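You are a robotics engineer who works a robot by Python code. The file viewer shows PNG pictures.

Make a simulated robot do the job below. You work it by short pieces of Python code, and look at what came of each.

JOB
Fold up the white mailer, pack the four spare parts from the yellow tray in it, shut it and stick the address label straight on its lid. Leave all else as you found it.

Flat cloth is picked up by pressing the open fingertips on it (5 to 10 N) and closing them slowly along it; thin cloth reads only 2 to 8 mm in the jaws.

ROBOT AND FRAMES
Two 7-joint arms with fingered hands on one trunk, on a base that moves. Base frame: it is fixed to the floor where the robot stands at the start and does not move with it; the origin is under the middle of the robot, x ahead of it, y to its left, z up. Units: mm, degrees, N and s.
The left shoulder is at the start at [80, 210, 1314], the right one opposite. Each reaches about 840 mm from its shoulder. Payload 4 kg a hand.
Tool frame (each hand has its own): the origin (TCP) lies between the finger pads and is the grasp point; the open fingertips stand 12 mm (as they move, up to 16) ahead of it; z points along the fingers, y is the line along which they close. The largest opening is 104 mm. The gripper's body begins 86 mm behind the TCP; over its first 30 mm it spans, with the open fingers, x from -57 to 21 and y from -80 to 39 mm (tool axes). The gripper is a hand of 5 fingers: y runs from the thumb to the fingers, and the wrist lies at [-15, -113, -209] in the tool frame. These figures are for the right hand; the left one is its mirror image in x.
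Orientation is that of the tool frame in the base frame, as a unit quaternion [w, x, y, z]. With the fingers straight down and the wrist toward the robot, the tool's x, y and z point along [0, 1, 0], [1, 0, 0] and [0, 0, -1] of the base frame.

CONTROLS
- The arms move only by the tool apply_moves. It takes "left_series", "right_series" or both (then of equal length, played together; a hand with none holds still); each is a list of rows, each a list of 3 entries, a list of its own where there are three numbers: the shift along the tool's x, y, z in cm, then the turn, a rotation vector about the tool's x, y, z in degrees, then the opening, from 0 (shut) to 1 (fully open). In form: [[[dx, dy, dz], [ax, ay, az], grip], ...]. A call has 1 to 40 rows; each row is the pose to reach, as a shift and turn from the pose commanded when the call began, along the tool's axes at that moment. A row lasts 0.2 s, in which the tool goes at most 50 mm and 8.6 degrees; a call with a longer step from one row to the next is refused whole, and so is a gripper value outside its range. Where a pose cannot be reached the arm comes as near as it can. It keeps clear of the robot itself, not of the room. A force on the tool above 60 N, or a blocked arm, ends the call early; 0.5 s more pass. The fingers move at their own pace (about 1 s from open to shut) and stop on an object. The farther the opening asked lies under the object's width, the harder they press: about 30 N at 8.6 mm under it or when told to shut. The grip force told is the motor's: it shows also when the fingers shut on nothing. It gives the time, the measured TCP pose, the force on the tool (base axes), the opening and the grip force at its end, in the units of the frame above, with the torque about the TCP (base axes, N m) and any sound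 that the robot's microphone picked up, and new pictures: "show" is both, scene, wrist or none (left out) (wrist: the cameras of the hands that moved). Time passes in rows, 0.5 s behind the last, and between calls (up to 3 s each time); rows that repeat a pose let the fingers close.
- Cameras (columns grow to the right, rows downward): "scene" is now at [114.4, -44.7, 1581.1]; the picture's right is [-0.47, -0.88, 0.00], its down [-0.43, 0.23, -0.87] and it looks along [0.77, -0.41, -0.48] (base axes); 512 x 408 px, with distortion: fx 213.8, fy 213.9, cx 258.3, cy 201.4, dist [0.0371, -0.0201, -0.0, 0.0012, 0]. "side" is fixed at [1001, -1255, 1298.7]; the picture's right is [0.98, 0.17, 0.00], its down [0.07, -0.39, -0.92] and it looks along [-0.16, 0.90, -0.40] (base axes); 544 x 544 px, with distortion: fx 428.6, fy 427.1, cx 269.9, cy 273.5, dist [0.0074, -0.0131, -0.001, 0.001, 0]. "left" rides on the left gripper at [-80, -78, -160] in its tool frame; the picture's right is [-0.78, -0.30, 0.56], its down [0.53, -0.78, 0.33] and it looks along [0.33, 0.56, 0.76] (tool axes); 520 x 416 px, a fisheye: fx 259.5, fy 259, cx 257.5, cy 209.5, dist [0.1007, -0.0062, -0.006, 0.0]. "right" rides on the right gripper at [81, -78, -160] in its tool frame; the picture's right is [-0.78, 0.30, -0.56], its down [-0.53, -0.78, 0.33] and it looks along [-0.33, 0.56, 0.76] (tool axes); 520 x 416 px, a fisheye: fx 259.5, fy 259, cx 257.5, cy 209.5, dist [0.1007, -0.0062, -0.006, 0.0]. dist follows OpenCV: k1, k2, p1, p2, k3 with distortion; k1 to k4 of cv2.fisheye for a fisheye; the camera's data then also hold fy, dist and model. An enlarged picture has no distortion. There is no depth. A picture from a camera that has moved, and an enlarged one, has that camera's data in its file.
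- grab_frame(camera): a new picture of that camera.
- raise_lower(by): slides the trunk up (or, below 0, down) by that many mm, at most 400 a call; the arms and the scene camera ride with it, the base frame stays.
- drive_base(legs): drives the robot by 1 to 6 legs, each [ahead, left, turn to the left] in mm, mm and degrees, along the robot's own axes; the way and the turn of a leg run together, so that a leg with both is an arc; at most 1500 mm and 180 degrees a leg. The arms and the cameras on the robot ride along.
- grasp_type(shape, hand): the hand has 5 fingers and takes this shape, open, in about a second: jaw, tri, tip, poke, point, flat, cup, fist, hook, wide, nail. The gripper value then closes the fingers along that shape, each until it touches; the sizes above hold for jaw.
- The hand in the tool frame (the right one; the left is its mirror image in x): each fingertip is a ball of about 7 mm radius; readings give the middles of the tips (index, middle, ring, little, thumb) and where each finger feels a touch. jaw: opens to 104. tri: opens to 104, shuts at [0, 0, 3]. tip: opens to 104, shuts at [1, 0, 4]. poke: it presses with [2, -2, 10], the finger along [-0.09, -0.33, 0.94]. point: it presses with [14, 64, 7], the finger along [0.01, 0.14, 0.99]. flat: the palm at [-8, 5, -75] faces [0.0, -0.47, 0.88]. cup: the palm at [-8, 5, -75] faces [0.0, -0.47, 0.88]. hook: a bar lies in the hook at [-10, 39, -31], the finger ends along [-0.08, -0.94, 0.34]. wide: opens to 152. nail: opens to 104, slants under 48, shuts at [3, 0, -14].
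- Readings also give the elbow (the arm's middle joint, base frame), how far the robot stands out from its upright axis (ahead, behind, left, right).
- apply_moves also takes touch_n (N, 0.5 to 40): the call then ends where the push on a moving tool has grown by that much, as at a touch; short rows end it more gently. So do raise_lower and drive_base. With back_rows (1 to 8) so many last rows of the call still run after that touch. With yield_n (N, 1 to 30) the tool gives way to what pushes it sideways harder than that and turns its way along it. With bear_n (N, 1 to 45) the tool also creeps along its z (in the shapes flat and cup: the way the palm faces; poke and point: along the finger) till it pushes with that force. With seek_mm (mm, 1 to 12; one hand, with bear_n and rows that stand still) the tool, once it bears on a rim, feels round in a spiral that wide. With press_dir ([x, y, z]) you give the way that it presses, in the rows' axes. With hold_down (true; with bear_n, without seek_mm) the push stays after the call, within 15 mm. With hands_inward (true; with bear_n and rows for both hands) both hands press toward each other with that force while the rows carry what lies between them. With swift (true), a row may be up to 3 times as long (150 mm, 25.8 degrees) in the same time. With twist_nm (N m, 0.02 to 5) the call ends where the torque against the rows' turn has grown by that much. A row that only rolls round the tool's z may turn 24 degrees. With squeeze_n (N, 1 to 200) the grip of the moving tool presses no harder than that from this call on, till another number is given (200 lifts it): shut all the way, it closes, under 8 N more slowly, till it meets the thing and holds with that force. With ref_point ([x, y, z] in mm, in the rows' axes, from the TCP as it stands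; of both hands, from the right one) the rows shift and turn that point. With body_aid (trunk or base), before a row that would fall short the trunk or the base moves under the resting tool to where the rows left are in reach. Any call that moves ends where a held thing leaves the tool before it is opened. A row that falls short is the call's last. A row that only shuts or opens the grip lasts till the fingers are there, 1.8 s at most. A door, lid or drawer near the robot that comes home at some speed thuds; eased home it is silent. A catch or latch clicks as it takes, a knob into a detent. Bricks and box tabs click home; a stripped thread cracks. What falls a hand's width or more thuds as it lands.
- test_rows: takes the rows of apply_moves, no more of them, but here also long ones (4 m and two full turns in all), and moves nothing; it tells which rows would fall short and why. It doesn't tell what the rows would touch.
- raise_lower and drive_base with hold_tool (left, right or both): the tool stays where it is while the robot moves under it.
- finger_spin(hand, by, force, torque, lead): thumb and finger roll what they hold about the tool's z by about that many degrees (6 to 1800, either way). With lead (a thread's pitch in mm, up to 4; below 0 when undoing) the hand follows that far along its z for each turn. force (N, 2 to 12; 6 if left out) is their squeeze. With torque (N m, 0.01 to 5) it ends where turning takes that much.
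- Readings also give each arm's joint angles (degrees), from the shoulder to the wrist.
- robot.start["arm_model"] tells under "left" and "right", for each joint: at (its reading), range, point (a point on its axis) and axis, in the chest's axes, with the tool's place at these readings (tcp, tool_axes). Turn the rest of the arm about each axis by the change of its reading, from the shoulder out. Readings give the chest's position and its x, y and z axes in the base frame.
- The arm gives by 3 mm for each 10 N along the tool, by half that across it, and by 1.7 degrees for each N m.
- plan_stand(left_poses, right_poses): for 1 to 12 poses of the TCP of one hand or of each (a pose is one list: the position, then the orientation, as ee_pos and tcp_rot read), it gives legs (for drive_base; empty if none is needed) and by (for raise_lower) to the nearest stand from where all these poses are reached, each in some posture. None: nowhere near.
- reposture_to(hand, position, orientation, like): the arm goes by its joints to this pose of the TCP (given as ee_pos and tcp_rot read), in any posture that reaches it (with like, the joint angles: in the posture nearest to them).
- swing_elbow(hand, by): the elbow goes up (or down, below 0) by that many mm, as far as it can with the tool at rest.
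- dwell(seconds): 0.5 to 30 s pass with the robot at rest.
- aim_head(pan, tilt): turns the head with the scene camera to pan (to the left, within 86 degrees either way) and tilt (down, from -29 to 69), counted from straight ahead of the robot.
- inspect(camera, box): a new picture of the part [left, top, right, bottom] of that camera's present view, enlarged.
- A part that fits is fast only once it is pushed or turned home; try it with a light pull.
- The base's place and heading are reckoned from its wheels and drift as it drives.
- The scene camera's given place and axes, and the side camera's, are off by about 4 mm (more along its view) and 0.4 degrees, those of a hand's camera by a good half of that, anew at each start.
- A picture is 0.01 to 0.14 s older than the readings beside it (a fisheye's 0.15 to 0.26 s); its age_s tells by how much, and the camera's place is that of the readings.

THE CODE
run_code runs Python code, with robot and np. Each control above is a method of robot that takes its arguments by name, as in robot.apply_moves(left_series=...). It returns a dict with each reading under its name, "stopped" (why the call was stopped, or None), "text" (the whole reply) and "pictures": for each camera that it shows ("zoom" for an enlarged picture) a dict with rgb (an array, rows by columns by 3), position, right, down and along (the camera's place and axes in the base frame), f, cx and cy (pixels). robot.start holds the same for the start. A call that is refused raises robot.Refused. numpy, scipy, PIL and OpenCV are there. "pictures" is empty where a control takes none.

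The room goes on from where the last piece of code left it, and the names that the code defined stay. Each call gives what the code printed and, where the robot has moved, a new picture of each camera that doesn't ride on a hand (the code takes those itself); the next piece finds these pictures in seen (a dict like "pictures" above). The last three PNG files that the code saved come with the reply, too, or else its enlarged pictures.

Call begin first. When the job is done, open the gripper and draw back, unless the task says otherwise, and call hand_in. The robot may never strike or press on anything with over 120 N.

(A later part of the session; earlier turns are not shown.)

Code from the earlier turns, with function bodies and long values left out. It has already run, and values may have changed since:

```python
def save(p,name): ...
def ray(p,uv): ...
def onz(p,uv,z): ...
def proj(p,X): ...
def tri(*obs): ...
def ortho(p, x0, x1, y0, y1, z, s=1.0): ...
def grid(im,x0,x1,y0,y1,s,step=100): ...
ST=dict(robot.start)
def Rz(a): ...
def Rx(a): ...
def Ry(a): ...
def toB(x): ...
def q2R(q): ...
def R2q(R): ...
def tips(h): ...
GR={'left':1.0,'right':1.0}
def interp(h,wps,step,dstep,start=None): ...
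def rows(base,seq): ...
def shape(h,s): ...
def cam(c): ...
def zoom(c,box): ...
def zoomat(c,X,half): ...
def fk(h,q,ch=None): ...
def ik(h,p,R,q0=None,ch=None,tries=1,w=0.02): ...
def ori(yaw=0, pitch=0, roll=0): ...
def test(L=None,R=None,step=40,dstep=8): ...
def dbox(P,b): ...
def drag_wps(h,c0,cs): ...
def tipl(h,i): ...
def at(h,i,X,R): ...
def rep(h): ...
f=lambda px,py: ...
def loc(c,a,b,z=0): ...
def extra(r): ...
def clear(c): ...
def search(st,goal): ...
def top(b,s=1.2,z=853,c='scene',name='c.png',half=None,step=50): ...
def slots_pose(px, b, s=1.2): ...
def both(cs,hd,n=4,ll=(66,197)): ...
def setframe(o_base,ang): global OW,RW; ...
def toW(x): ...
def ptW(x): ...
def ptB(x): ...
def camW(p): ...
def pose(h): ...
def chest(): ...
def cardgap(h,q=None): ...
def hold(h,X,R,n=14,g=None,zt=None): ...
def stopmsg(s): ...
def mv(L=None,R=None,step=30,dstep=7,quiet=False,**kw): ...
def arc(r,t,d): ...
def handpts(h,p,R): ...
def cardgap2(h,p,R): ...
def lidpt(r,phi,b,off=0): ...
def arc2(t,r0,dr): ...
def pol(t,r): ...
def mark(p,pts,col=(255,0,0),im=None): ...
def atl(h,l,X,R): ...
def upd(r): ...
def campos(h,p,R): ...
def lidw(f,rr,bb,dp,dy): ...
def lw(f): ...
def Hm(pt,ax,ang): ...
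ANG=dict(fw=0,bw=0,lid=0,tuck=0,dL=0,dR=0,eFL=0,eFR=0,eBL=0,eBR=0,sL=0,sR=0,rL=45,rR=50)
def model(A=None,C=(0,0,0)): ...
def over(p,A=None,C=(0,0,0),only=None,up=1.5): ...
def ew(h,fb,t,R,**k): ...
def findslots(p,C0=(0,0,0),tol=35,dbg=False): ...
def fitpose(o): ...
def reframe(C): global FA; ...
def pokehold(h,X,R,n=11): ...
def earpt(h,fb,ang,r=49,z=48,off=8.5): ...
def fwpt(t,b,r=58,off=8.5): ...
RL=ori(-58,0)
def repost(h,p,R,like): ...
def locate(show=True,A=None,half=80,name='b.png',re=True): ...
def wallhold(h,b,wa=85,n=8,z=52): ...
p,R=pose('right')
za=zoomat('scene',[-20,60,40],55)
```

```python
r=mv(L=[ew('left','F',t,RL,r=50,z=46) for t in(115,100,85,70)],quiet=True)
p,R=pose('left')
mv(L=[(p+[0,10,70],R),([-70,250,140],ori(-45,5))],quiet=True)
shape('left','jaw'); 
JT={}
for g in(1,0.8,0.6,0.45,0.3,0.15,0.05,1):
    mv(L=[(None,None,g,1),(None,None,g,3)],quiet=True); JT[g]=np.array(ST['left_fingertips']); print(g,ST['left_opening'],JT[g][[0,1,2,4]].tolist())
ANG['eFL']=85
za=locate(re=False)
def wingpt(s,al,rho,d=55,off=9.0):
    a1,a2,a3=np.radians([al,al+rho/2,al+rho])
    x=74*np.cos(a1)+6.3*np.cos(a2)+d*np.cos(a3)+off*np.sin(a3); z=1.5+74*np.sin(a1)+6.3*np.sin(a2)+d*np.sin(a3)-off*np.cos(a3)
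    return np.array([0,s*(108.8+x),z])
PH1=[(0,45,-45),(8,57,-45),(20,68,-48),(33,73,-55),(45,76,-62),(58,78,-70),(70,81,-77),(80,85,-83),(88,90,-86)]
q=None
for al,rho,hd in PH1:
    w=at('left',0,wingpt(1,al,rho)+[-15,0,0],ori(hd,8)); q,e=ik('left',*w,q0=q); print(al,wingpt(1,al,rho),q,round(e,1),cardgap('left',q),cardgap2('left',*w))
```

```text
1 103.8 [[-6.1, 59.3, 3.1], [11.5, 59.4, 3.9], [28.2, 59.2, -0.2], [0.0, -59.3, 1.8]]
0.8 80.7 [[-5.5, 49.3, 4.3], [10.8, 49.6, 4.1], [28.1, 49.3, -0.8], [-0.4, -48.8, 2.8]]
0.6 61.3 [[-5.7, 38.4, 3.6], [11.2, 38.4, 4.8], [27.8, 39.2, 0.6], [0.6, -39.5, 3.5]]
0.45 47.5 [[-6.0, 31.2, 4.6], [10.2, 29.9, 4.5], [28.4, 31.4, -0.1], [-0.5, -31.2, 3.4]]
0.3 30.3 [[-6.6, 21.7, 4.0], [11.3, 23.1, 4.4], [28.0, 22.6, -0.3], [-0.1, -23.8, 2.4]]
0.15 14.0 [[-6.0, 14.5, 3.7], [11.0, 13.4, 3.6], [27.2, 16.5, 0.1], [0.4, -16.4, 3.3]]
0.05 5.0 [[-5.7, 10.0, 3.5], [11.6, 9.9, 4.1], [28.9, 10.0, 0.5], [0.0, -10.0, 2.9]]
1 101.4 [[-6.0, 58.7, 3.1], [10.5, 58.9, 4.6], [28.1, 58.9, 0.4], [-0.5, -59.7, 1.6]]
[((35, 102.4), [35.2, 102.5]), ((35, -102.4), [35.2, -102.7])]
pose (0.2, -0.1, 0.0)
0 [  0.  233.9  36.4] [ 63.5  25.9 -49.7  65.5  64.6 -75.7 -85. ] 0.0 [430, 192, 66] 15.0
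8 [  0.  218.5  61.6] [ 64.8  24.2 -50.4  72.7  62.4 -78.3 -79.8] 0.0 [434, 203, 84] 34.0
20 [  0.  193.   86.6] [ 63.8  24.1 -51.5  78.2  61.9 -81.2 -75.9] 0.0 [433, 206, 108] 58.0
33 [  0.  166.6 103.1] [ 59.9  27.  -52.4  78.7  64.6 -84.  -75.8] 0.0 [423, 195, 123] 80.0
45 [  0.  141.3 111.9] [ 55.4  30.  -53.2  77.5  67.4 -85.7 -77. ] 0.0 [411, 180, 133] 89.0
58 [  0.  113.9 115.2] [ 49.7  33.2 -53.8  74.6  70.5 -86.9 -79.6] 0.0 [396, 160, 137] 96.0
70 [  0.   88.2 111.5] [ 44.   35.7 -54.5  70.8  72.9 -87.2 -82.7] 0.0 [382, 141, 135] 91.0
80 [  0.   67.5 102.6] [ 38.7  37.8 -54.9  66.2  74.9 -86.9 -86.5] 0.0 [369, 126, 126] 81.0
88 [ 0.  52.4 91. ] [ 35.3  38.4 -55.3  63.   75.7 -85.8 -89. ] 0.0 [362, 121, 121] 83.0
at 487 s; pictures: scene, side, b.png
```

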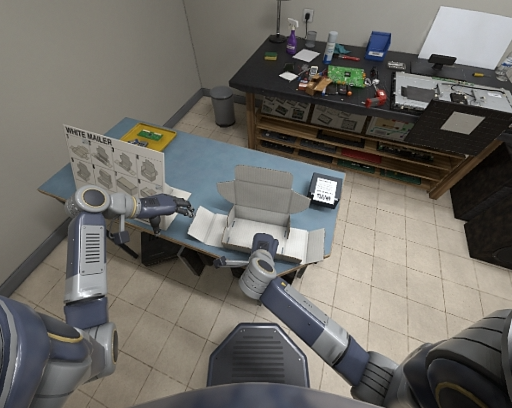

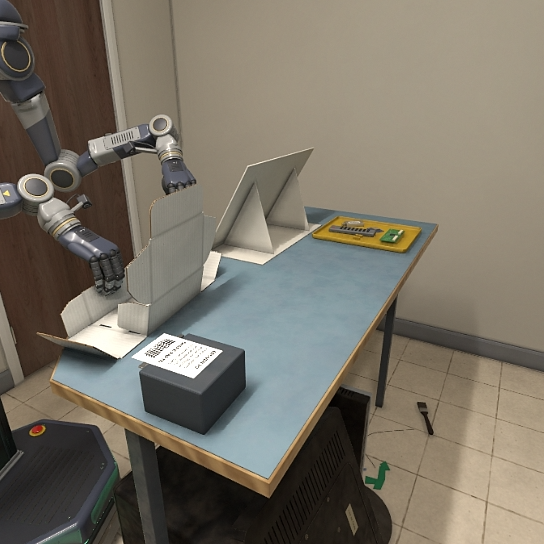

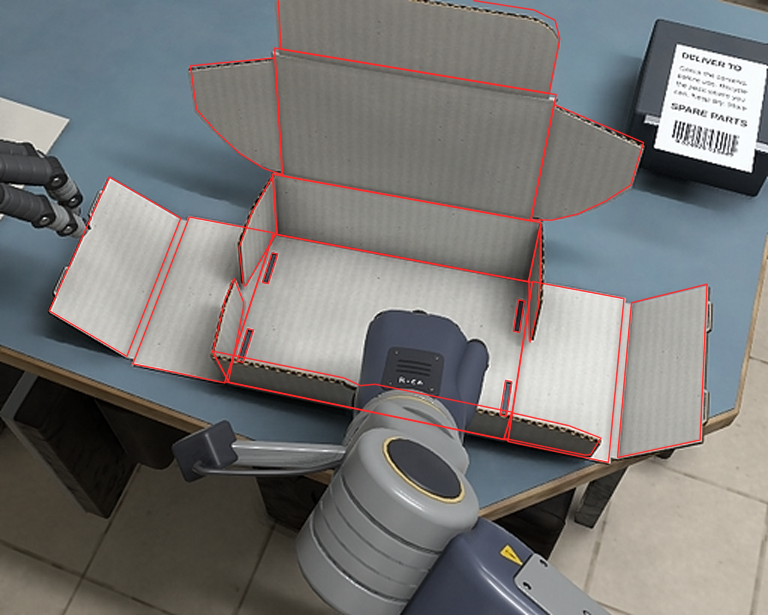

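```python
def ph1(h,al,rho,hd,a,pit=8,g=None):
    s=1 if h=='left' else -1
    return at(h,0,wingpt(s,al,rho)+[a,0,0],ori(s*hd,pit))+(g,)
R_=ori(-28,8)
w=[at('left',0,[-50,262,110],R_),at('left',0,[-38,260,45],R_)]
for x in w: print(cardgap2('left',*x))
mv(L=w,step=20)
w=[at('left',0,[-36,240,48],R_),ph1('left',8,57,-32,-34),ph1('left',20,68,-40,-30),ph1('left',33,73,-50,-25),ph1('left',45,76,-60,-20)]
r=mv(L=w,step=9,dstep=4)
print(rep('right'))
za=zoomat('scene',[0,100,60],70); save(over(za,dict(sL=45,rL=76),only=['sL','rL','eFL','eBL','slot']),'a.png')
z=zoomat('left',[0,110,60],120); save(z,'b.png')
```

```text
65.0
23.0
  ex {'rT': 'IMRLT'}
L p=[-86.4 293.1  37.7] F=[ 0.3  0.8 -0.6] op=101.4 idx=[-37.5 260.2  42.6] th=[-138.6  320.4   28. ] q=[79, 13, -50, 80, 54, -75, -76] err=2.3/0.5
  ex {'rT': 'IMRLT'}
L p=[-45.6 193.7 109.6] F=[0.7 0.2 0.4] op=102.3 idx=[-23.9 143.2 112.9] th=[-75.4 244.6 100. ] q=[60, 28, -56, 82, 66, -86, -75] err=3.5/0.3
R p=[-71.2 -26.   51.2] F=[0.3 0.9 7.6] op=4.8 idx=[-62.6 -20.4  48.9] th=[-75.6 -25.9  49.7] q=[-22, -2, -29, 94, -40, -71, 66]
at 493 s; pictures: scene, side, a.png, b.png
```

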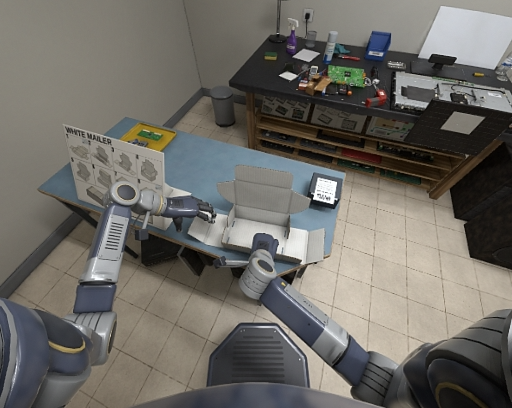

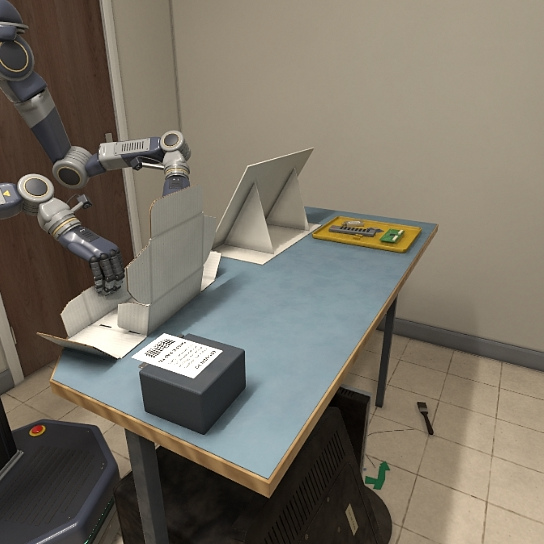

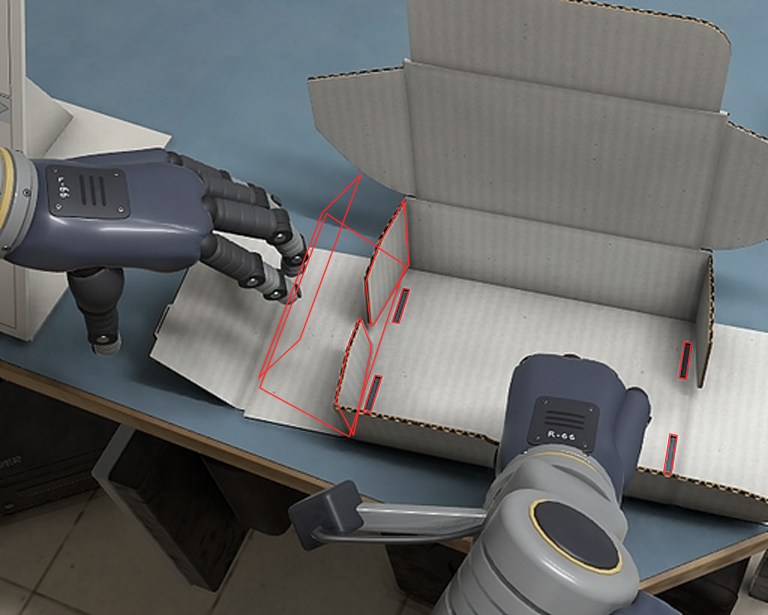

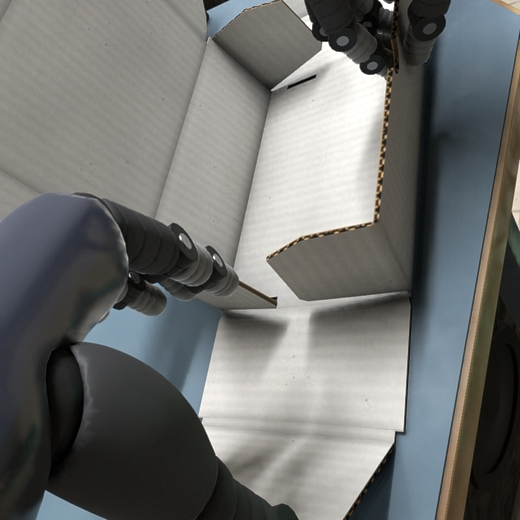

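```python
p,R=pose('left')
RL=ori(-80,0)
for X in([-22,203,100],[-22,203,50],[-22,188,55]): 
    q,e=ik('left',np.array(X,float),RL); print(q,round(e,1),cardgap('left',q),cardgap2('left',np.array(X),RL))
mv(L=[([-25,200,120],RL,0.88)])
za=zoomat('scene',[0,150,30],60); save(over(za,only=['sL','rL','eFL','eBL','slot']),'a.png')
z=zoomat('left',[0,200,30],120); save(over(z,only=['sL','rL','slot']),'b.png')
```

```text
[ 44.9  42.  -56.8  65.9  70.9 -89.8 -86.7] 0.0 [377, 131, 110] 69.0
[ 43.   39.8 -57.4  58.1  69.9 -84.3 -93.1] 0.0 [375, 106, 91] 48.0
[ 42.8  38.9 -58.   61.   69.3 -84.1 -90.4] 0.0 [375, 111, 102] 60.0
  ex {'rT': 'IMRLT'}
L p=[-25.8 200.1 119.7] F=[-0.  -0.3  0.2] op=91.4 idx=[-22.8 147.2 116.4] th=[-34.5 252.8 116.5] q=[47, 42, -57, 71, 71, -92, -84] err=0.9/0.4
at 494 s; pictures: scene, side, a.png, b.png
```

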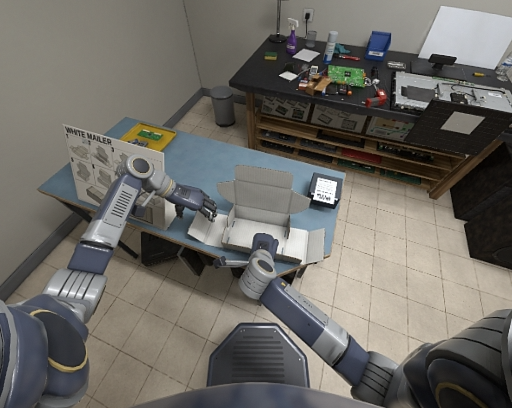

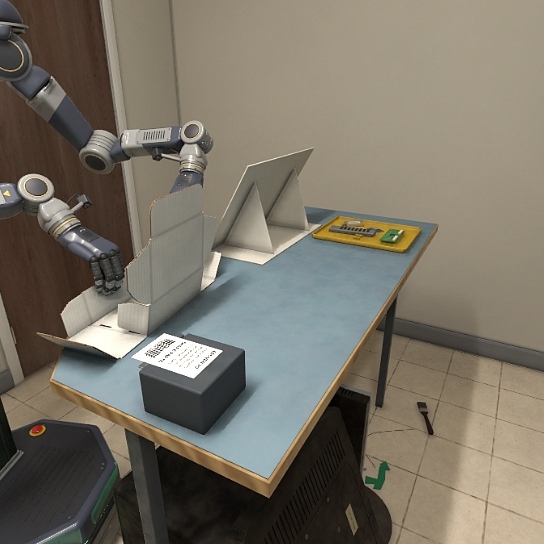

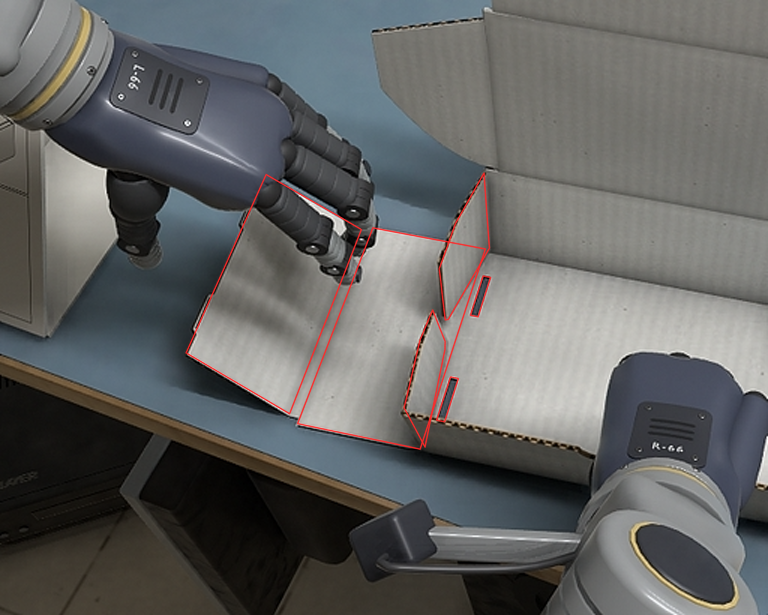

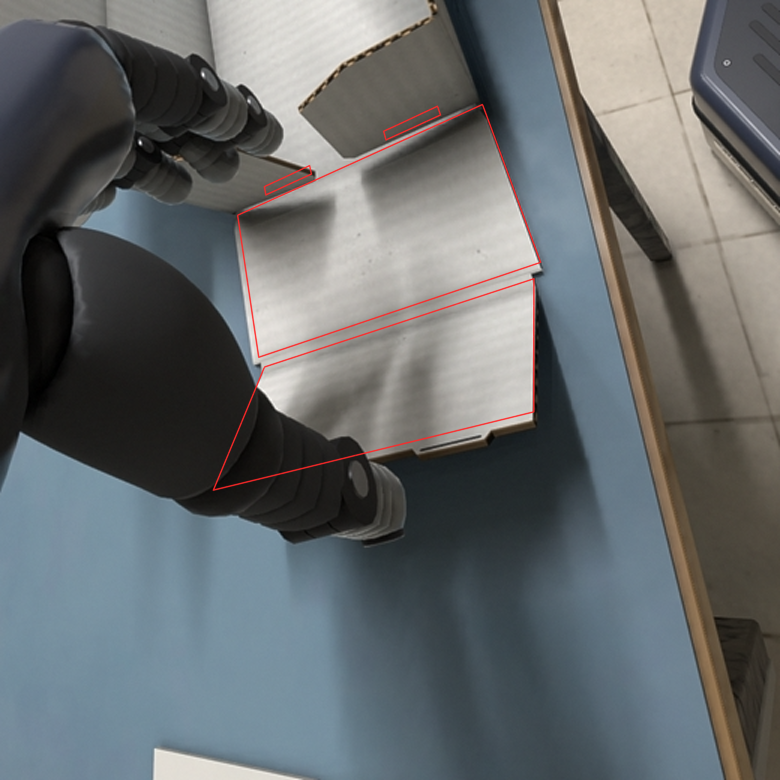

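```python
RL=ori(-84,0)
r=mv(L=[([-18,209,100],RL),([-18,209,42],RL)],step=12,touch_n=4)
r=mv(L=[([-18,200,42],RL,0.6,3),([-18,191,44],RL,0.25,5),([-18,189,46],RL,0.0,4),(None,None,0,3)],squeeze_n=12)
p0,_=pose('left')
def wl(al,pit):
    a1=np.radians(al); R=ori(-84,pit)
    return (np.array([-18,108.8+74*np.cos(a1),1.5+74*np.sin(a1)])+Rx(-pit)@np.array([0,p0[1]-182.8,p0[2]-1.5]),R)
r=mv(L=[wl(al,-al*0.12) for al in(5,10,16,22,28,34,40)])
print(rep('right'))
za=zoomat('scene',[0,120,60],70); save(over(za,dict(sL=40,rL=54),only=['sL','rL','eFL','eBL','slot']),'a.png')
z=zoomat('left',[0,130,60],140); save(z,'b.png')
```

```text
ex {'rT': 'IMRLT'}
L p=[-17.1 209.2  41.7] F=[ 0.3 -0.3 -0.1] op=91.4 idx=[-17.7 156.1  38.7] th=[-22.2 262.3  38.2] q=[41, 42, -58, 53, 72, -85, -98] err=1.0/0.2
  ex {'lT': 'IRLT', 'rT': 'IMRLT'}
  STOP stopped in row 11 (left hand): the held thing left the tool of 15
L p=[-18.4 187.8  45.1] F=[1.1 1.6 0.6] op=8.2 idx=[-24.  183.3  42.1] th=[-20.6 198.1  43.9] q=[41, 40, -59, 57, 71, -84, -95] err=1.5/0.2
  ex {'lT': 'IMRLT', 'rT': 'IMRT'}
L p=[-20.  169.   92.4] F=[-0.9 -1.8 -4.2] op=0.9 idx=[-26.5 166.4  88.7] th=[-21.  180.1  91.8] q=[41, 41, -60, 69, 67, -88, -83] err=3.0/0.2
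R p=[-71.9 -25.2  51.8] F=[-1.9 -0.4  9.6] op=5.1 idx=[-63.6 -19.5  50. ] th=[-76.8 -25.5  49.9] q=[-22, -2, -29, 94, -40, -71, 66]
at 503 s; pictures: scene, side, a.png, b.png
```

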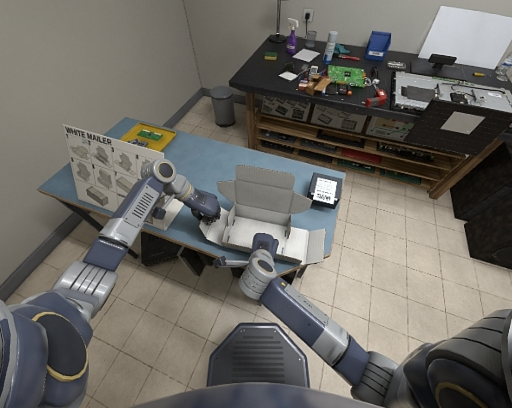

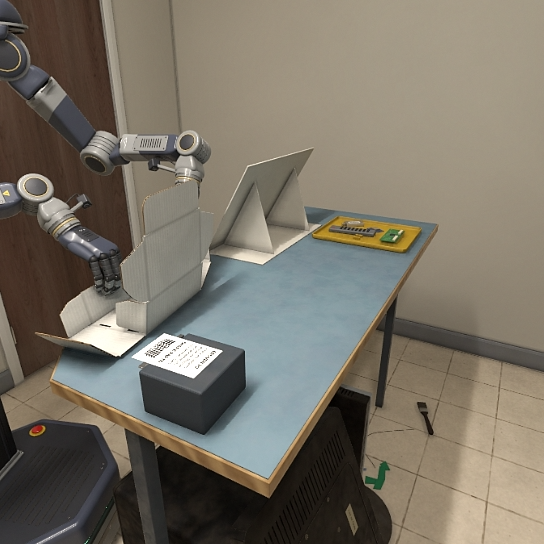

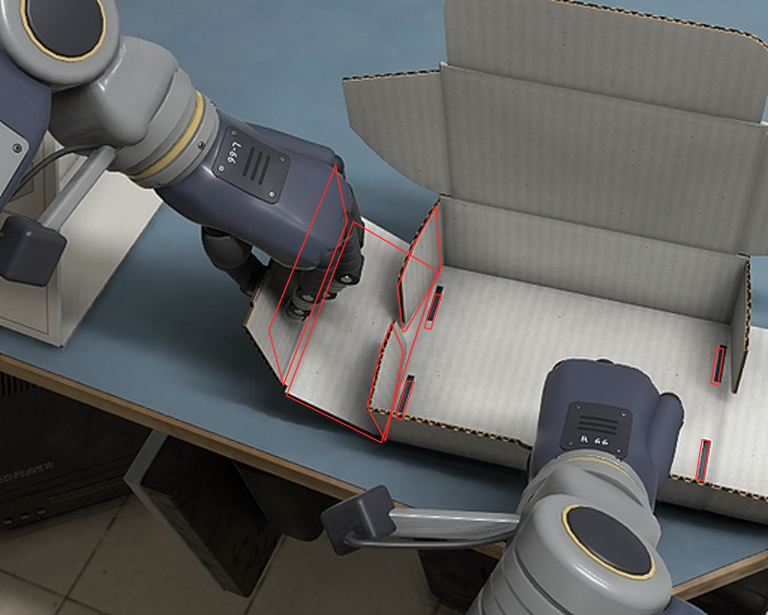

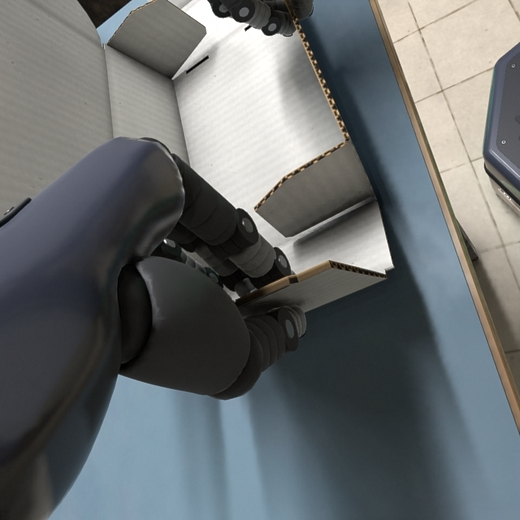

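```python
def wl2(al): w=wl(al,-al*0.12); return (w[0]+[0,-1,-2.5],w[1])
r=mv(L=[wl2(al) for al in(46,52,58,64)])
r=mv(L=[wl2(al) for al in(69,74,78,82)])
print(rep('right'))
za=zoomat('scene',[0,100,60],70); save(over(za,dict(sL=82,rL=15),only=['sL','rL','slot']),'a.png')
z=zoomat('left',[0,100,60],140); save(z,'b.png')
```

```text
ex {'lT': 'IMRLT', 'rT': 'IMRT'}
L p=[-15.7 139.2 108. ] F=[-0.2  0.6 -3.1] op=0.6 idx=[-22.  138.1 103.7] th=[-17.1 150.4 106.8] q=[38, 42, -61, 75, 64, -89, -74] err=2.7/0.4
  ex {'lT': 'IMRLT', 'rT': 'IMRT'}
L p=[-19.3 115.7 116.8] F=[-0.7  0.1 -3. ] op=0.6 idx=[-23.6 115.5 112.9] th=[-21.7 126.1 115.7] q=[35, 42, -63, 78, 63, -88, -69] err=1.5/0.2
R p=[-70.5 -25.6  50.4] F=[-0.5 -0.6  7.6] op=5.6 idx=[-62.2 -20.   48.6] th=[-75.4 -25.9  48.5] q=[-22, -2, -28, 94, -40, -71, 66]
at 506 s; pictures: scene, side, a.png, b.png
```

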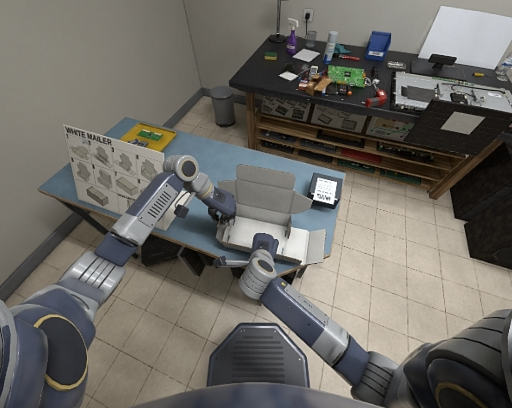

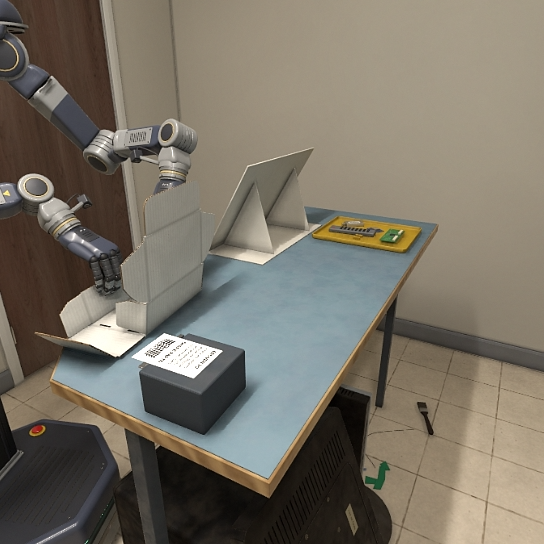

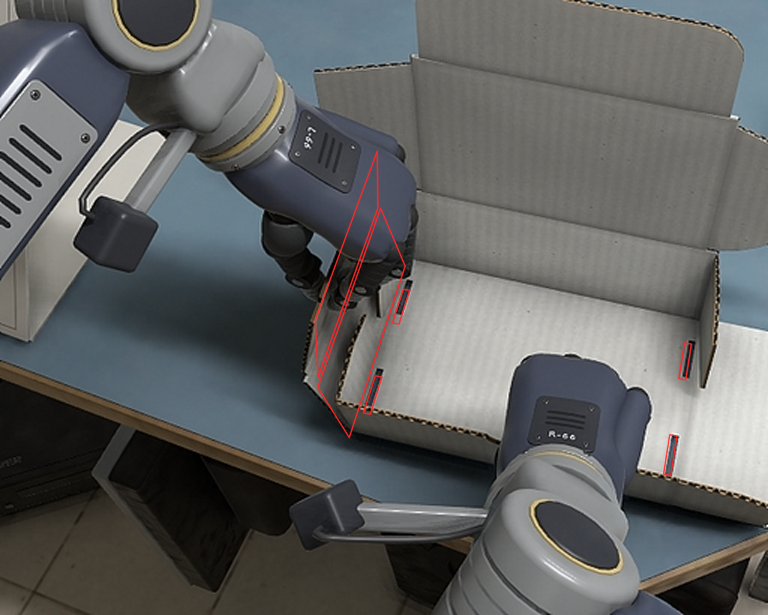

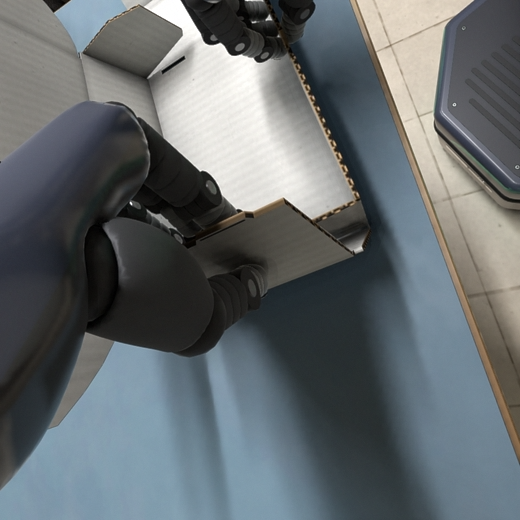

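```python
p,R=pose('left')
r=mv(L=[(p+[0,12,-4],R,0.2,3),(p+[0,32,-8],ori(-84,-3),0.6,4),(p+[0,40,-5],ori(-84,0),0.9,3)],squeeze_n=200,quiet=True)
p,R=pose('left')
r=mv(L=[(p+[0,0,65],R),([-45,225,175],ori(-60,8),1.0)],step=15,quiet=True)
ANG.update(sL=42,rL=45)
za=locate(name='a.png',re=False)
z=zoomat('left',[0,140,60],120); save(over(z,only=['sL','rL','slot']),'b.png')
```

```text
[((35, 102.4), [40.8, 99.6]), ((35, -102.4), [35.2, -105.6]), ((-35, 102.4), [-30.0, 101.5]), ((-35, -102.4), [-35.3, -103.9])]
pose (2.7, -2.1, -1.52)
at 511 s; pictures: scene, side, a.png, b.png
```

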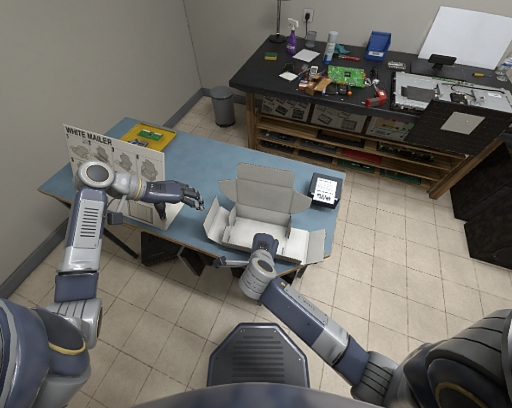

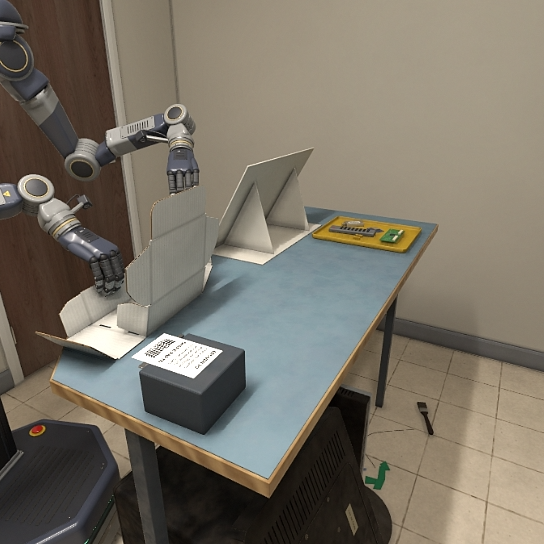

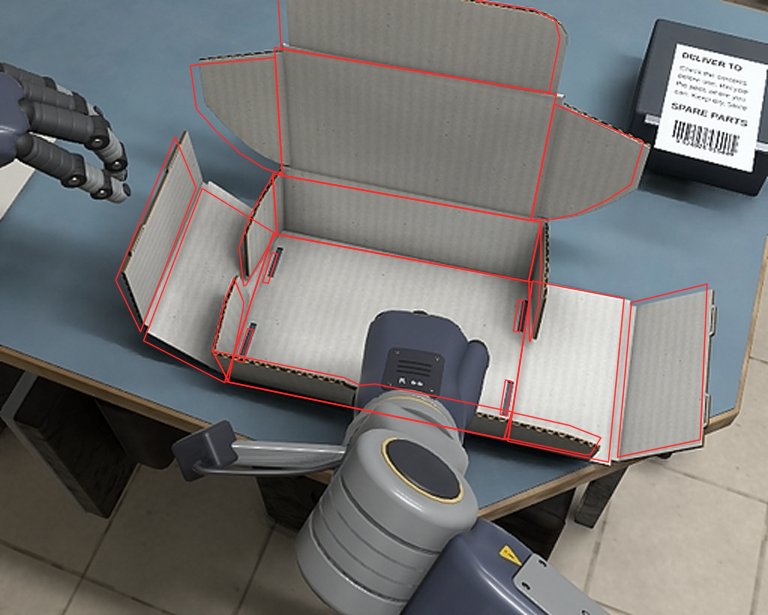

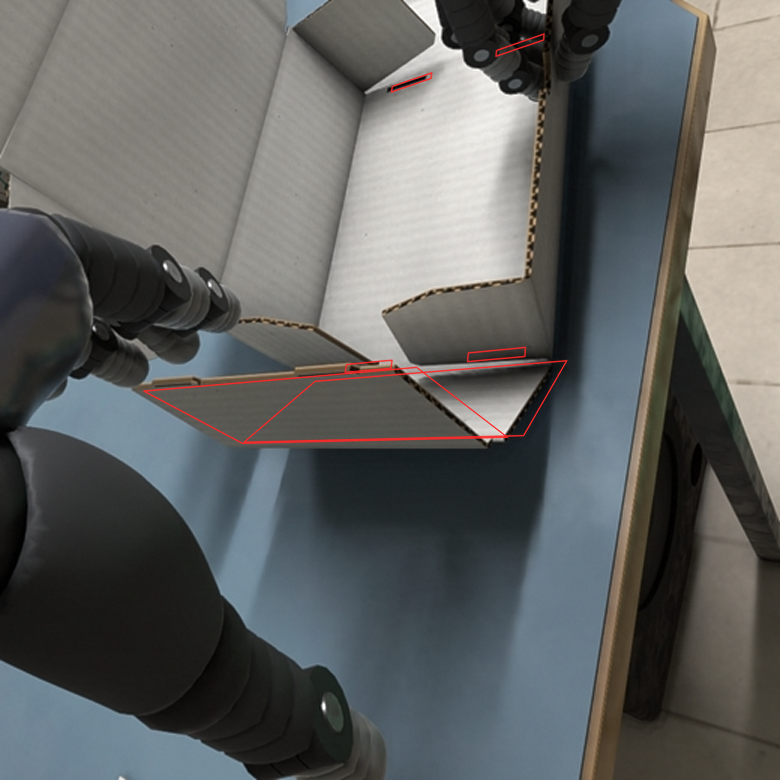

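```python
reframe((2.7,-2.1,-1.52)); ANG.update(sL=40,rL=48)
def jawpose(h,F,bt=None,hd=-88,pit=0,a=-15):
    # F: finger ball centre (b,z); bt: thumb ball |b| ; returns TCP pose and grip
    s=1 if h=='left' else -1; R=ori(s*hd,pit)
    sep=118.5 if bt is None else np.clip(bt-abs(F[1]),14,118.5)
    g=(sep-15)/104 if sep<118 else 1.0
    l=np.array([-6.0*s,sep/2,3.8])
    return (np.array([a,F[1],F[2]])-R@l,R,float(np.clip(g,0,1)))
w=[jawpose('left',wingpt(1,40,48,48)+[0,22,45],hd=-75,pit=5),jawpose('left',wingpt(1,40,48,48)+[0,14,0],hd=-78,pit=5)]
for x in w: print(cardgap2('left',*x[:2]))
mv(L=w,step=15,quiet=True)
r=mv(L=[jawpose('left',wingpt(1,al,rho,48),hd=hd,pit=5) for al,rho,hd in((40,48,-80),(52,60,-83),(64,74,-86))],step=7)
za=zoomat('scene',[0,100,60],70); save(over(za,dict(sL=64,rL=74),only=['sL','rL','slot']),'a.png')
z=zoomat('left',[0,100,60],140); save(over(z,dict(sL=64,rL=74),only=['sL','rL','slot']),'b.png')
```

```text
54.0
31.0
  ex {'lT': 'M', 'rT': 'IMRT'}
L p=[-12.9 172.5 111.9] F=[0.2 0.  0.8] op=102.8 idx=[-15.  117.1 112.1] th=[-17.1 231.8 104.6] q=[39, 45, -55, 61, 77, -92, -91] err=2.5/0.2
at 516 s; pictures: scene, side, a.png, b.png
```

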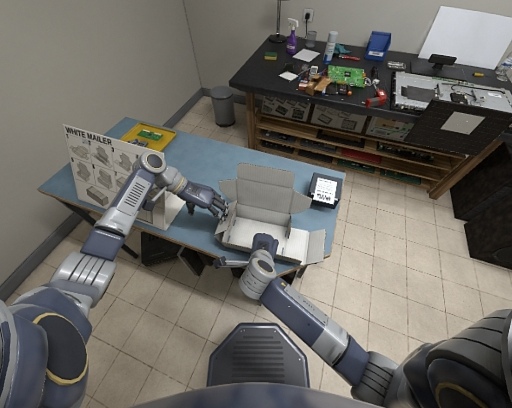

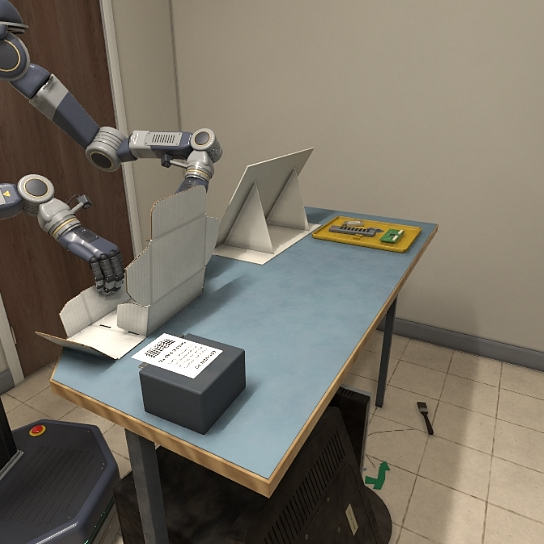

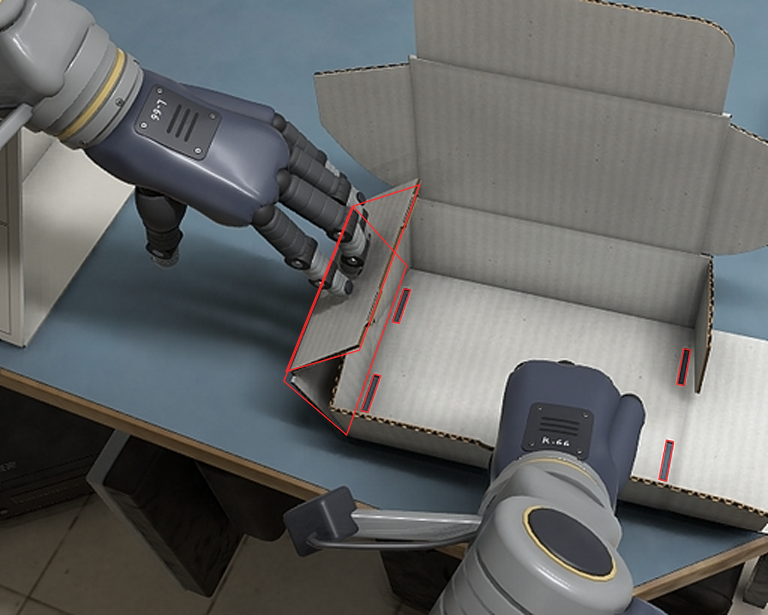

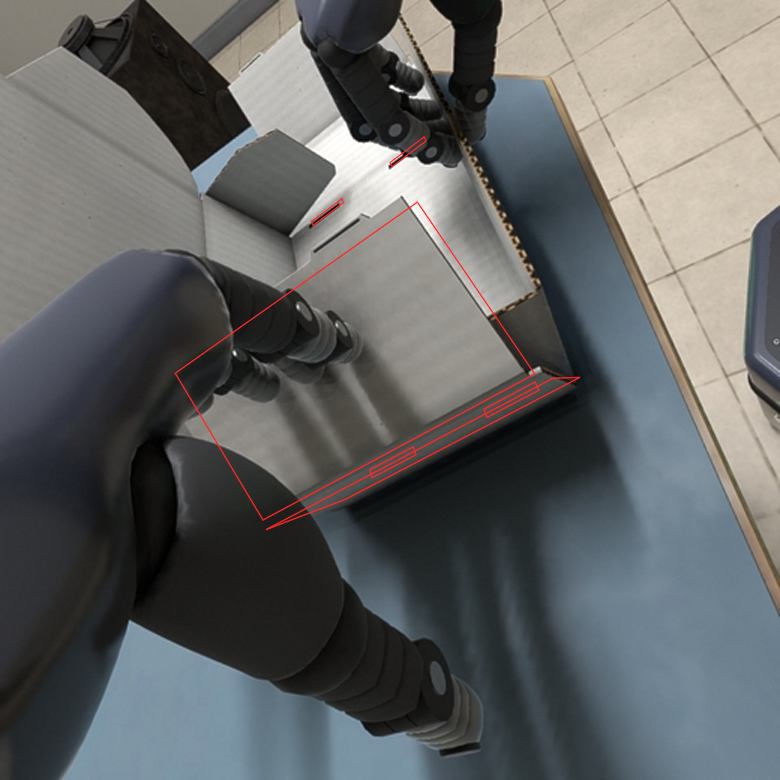

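```python
r=mv(L=[jawpose('left',wingpt(1,al,rho,49),bt,hd=-88,pit=pit) for al,rho,bt,pit in((75,88,None,4),(83,98,175,2),(87,110,148,0))],step=7)
za=zoomat('scene',[0,80,60],60); save(over(za,dict(sL=87,rL=110),only=['sL','rL','slot']),'a.png')
z=zoomat('left',[0,90,60],140); save(z,'b.png')
```

```text
ex {'lT': 'I', 'rT': 'IMRT'}
L p=[-11.1 100.9  77.9] F=[-0.2  0.7  1.5] op=55.9 idx=[-15.   64.7  72.9] th=[-14.2 119.5  76.8] q=[32, 40, -58, 65, 70, -84, -85] err=2.6/0.4
at 519 s; pictures: scene, side, a.png, b.png
```

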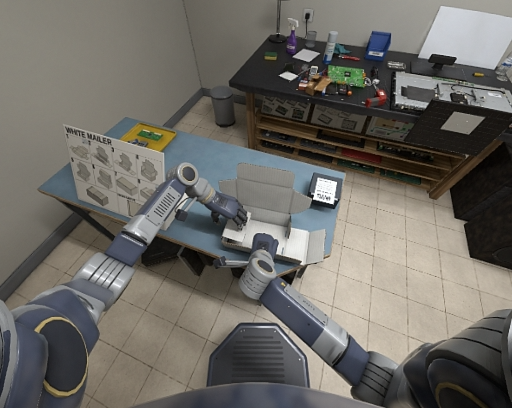

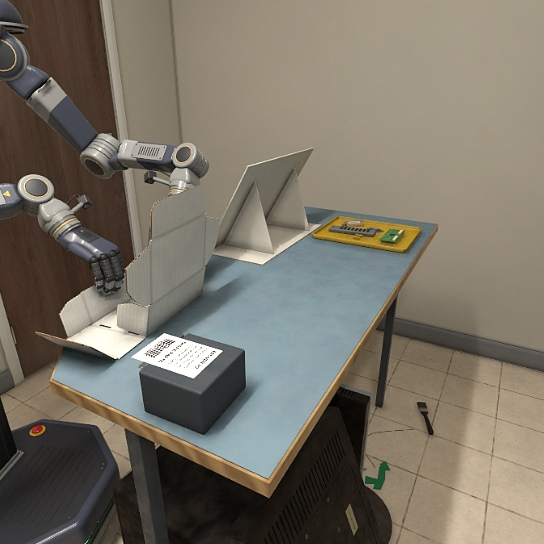

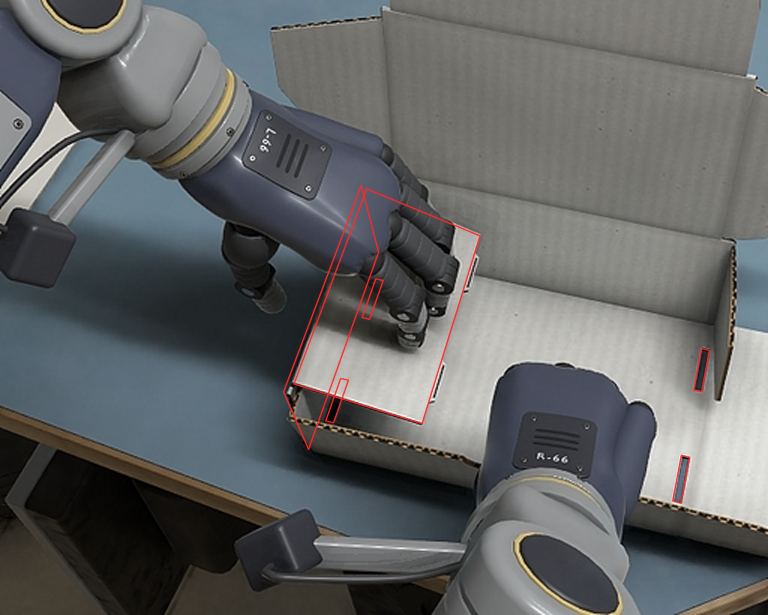

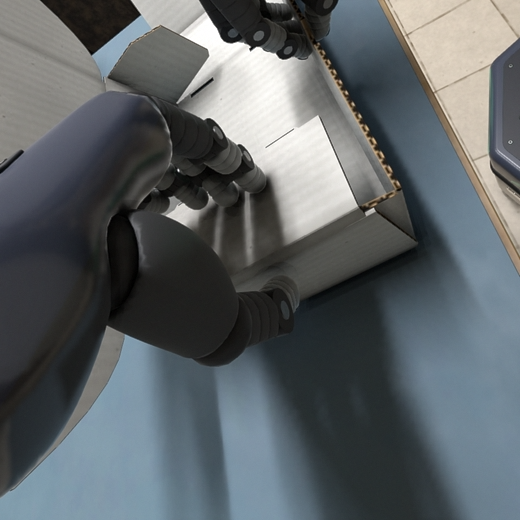

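```python
r=upd(robot.dwell(seconds=0.5)); print(rep('left'),ST['left_fingertips'],GR,extra(r))
z=zoomat('left',[0,110,70],90); save(mark(z,tips('left')[[0,4]]),'b.png')
```

```text
L p=[-11.1 100.9  78.2] F=[-0.1 -0.1  1.6] op=77.2 idx=[-15.7  56.2  74. ] th=[-13.1 147.   75.4] q=[32, 40, -58, 65, 70, -84, -85] [[-6.3, 44.5, 4.3], [10.8, 44.9, 3.8], [28.5, 44.8, 0.4], [41.4, 45.7, -14.4], [-0.3, -46.1, 2.6]] {'left': 0.719056590100364, 'right': 0.0} {'lT': 'M', 'rT': 'IMRT'}
at 520 s; pictures: scene, side, b.png
```

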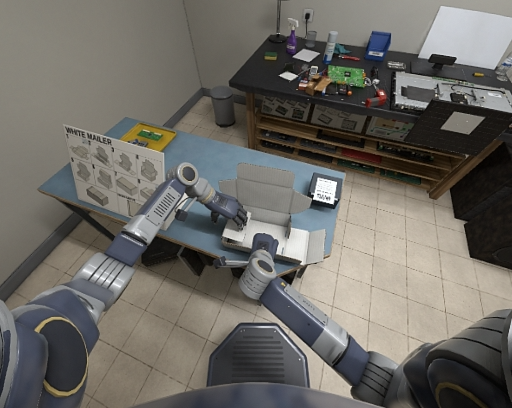

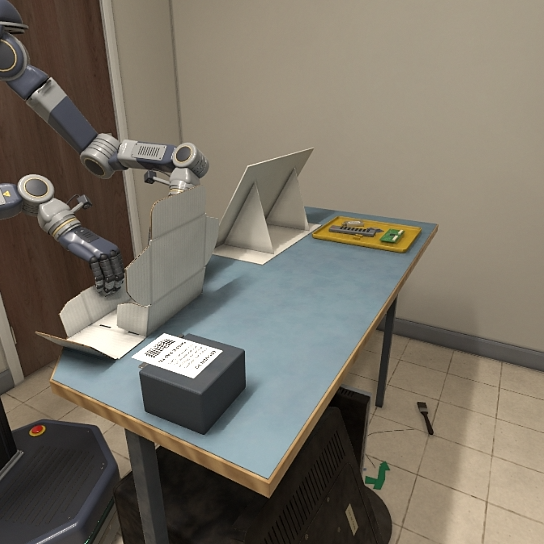

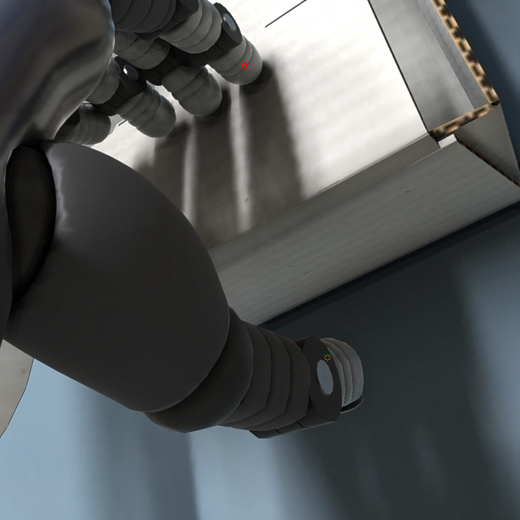

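```python
r=mv(L=[jawpose('left',wingpt(1,88,118,50),148),jawpose('left',wingpt(1,88,126,51),148)],step=5)
r=mv(L=[jawpose('left',wingpt(1,89,132,52),134)+(3,),jawpose('left',wingpt(1,90,140,53),121)+(4,),jawpose('left',wingpt(1,90,152,54),120)+(4,),(None,None,None,3)],step=5,squeeze_n=15)
print(rep('right'))
za=zoomat('scene',[0,80,60],55); save(over(za,dict(sL=90,rL=152),only=['sL','rL','slot']),'a.png')
z=zoomat('left',[-20,90,50],110); save(z,'b.png')
```

```text
ex {'lT': 'IM', 'rT': 'IMRT'}
L p=[-10.9 104.1  62.1] F=[-0.5  0.1  0.7] op=75.2 idx=[-15.8  59.4  58. ] th=[-12.3 149.6  59.4] q=[31, 40, -58, 62, 70, -83, -87] err=1.1/0.3
  ex {'lT': 'IMRT', 'rT': 'IMRT'}
L p=[-9.  91.1 44.9] F=[-1.6 -3.9 17. ] op=44.7 idx=[-14.   59.4  41.7] th=[ -9.8 118.1  41.3] q=[28, 39, -58, 57, 71, -80, -90] err=8.5/1.5
R p=[-73.1 -25.2  50.2] F=[-0.3  3.2  8.6] op=4.7 idx=[-65.3 -21.1  48.2] th=[-77.1 -26.   48.4] q=[-22, -2, -28, 94, -40, -70, 66]
at 524 s; pictures: scene, side, a.png, b.png
```

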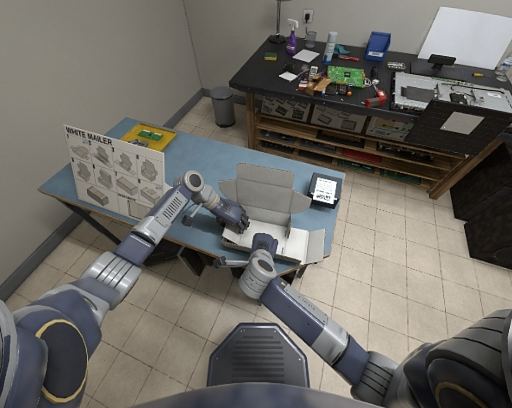

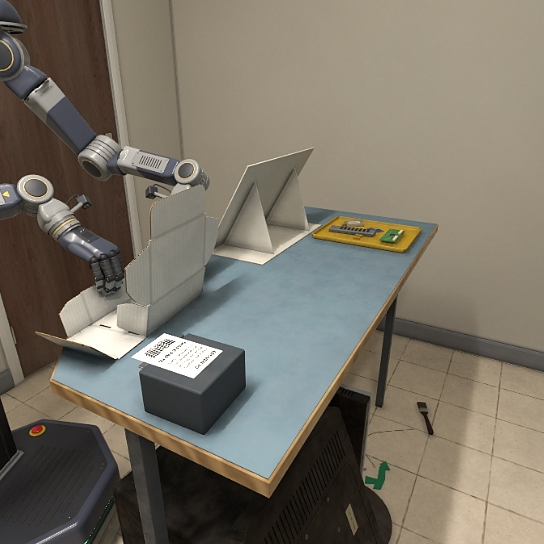

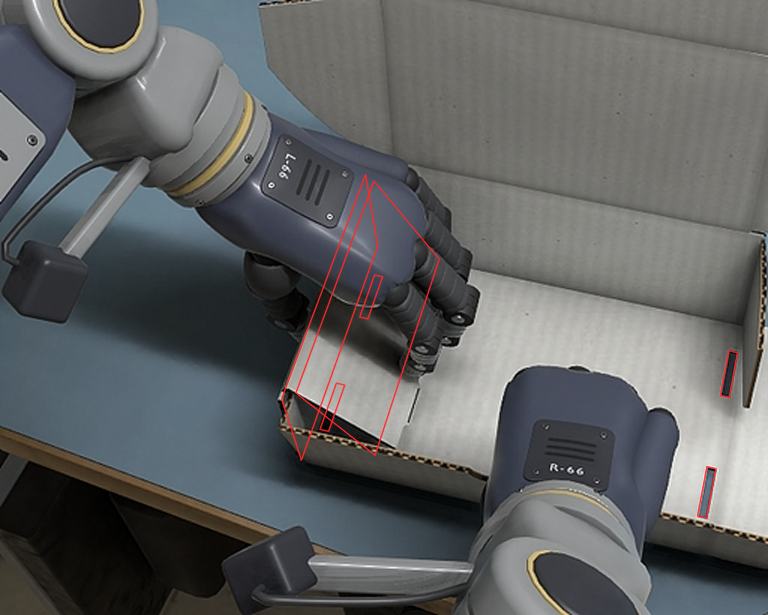

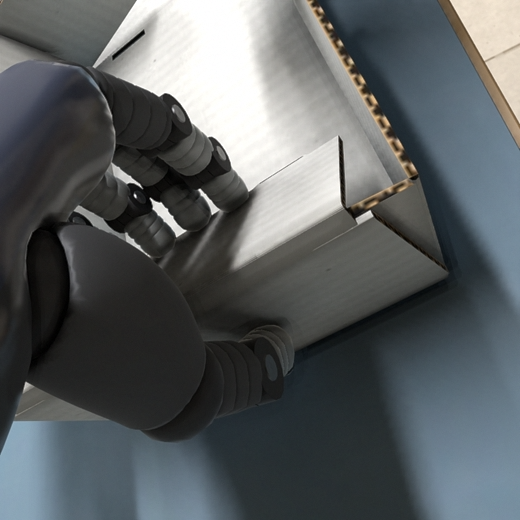

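```python
z0=zoomat('right',[-40,95,55],45); z1=zoomat('scene',[-45,95,55],22)
save(np.hstack([z0['rgb'][50:460],z1['rgb'][:410]]),'a.png')
p,R=pose('left')
r=mv(L=[(p+[0,2,7],R,0.52,3),(None,None,None,3)])
z0=zoomat('right',[-40,95,55],45); z1=zoomat('scene',[-45,95,55],22)
save(np.hstack([z0['rgb'][50:460],z1['rgb'][:410]]),'b.png')
z=zoomat('left',[-55,105,70],45); save(z,'c.png')
```

```text
ex {'lT': 'IMR', 'rT': 'IMRT'}
L p=[-9.6 94.9 46.5] F=[-0.1 -2.3  5.6] op=53.7 idx=[-13.9  58.8  43.2] th=[-10.4 127.2  43.1] q=[29, 40, -60, 58, 72, -80, -89] err=5.7/1.0
at 526 s; pictures: scene, side, a.png, b.png, c.png
```

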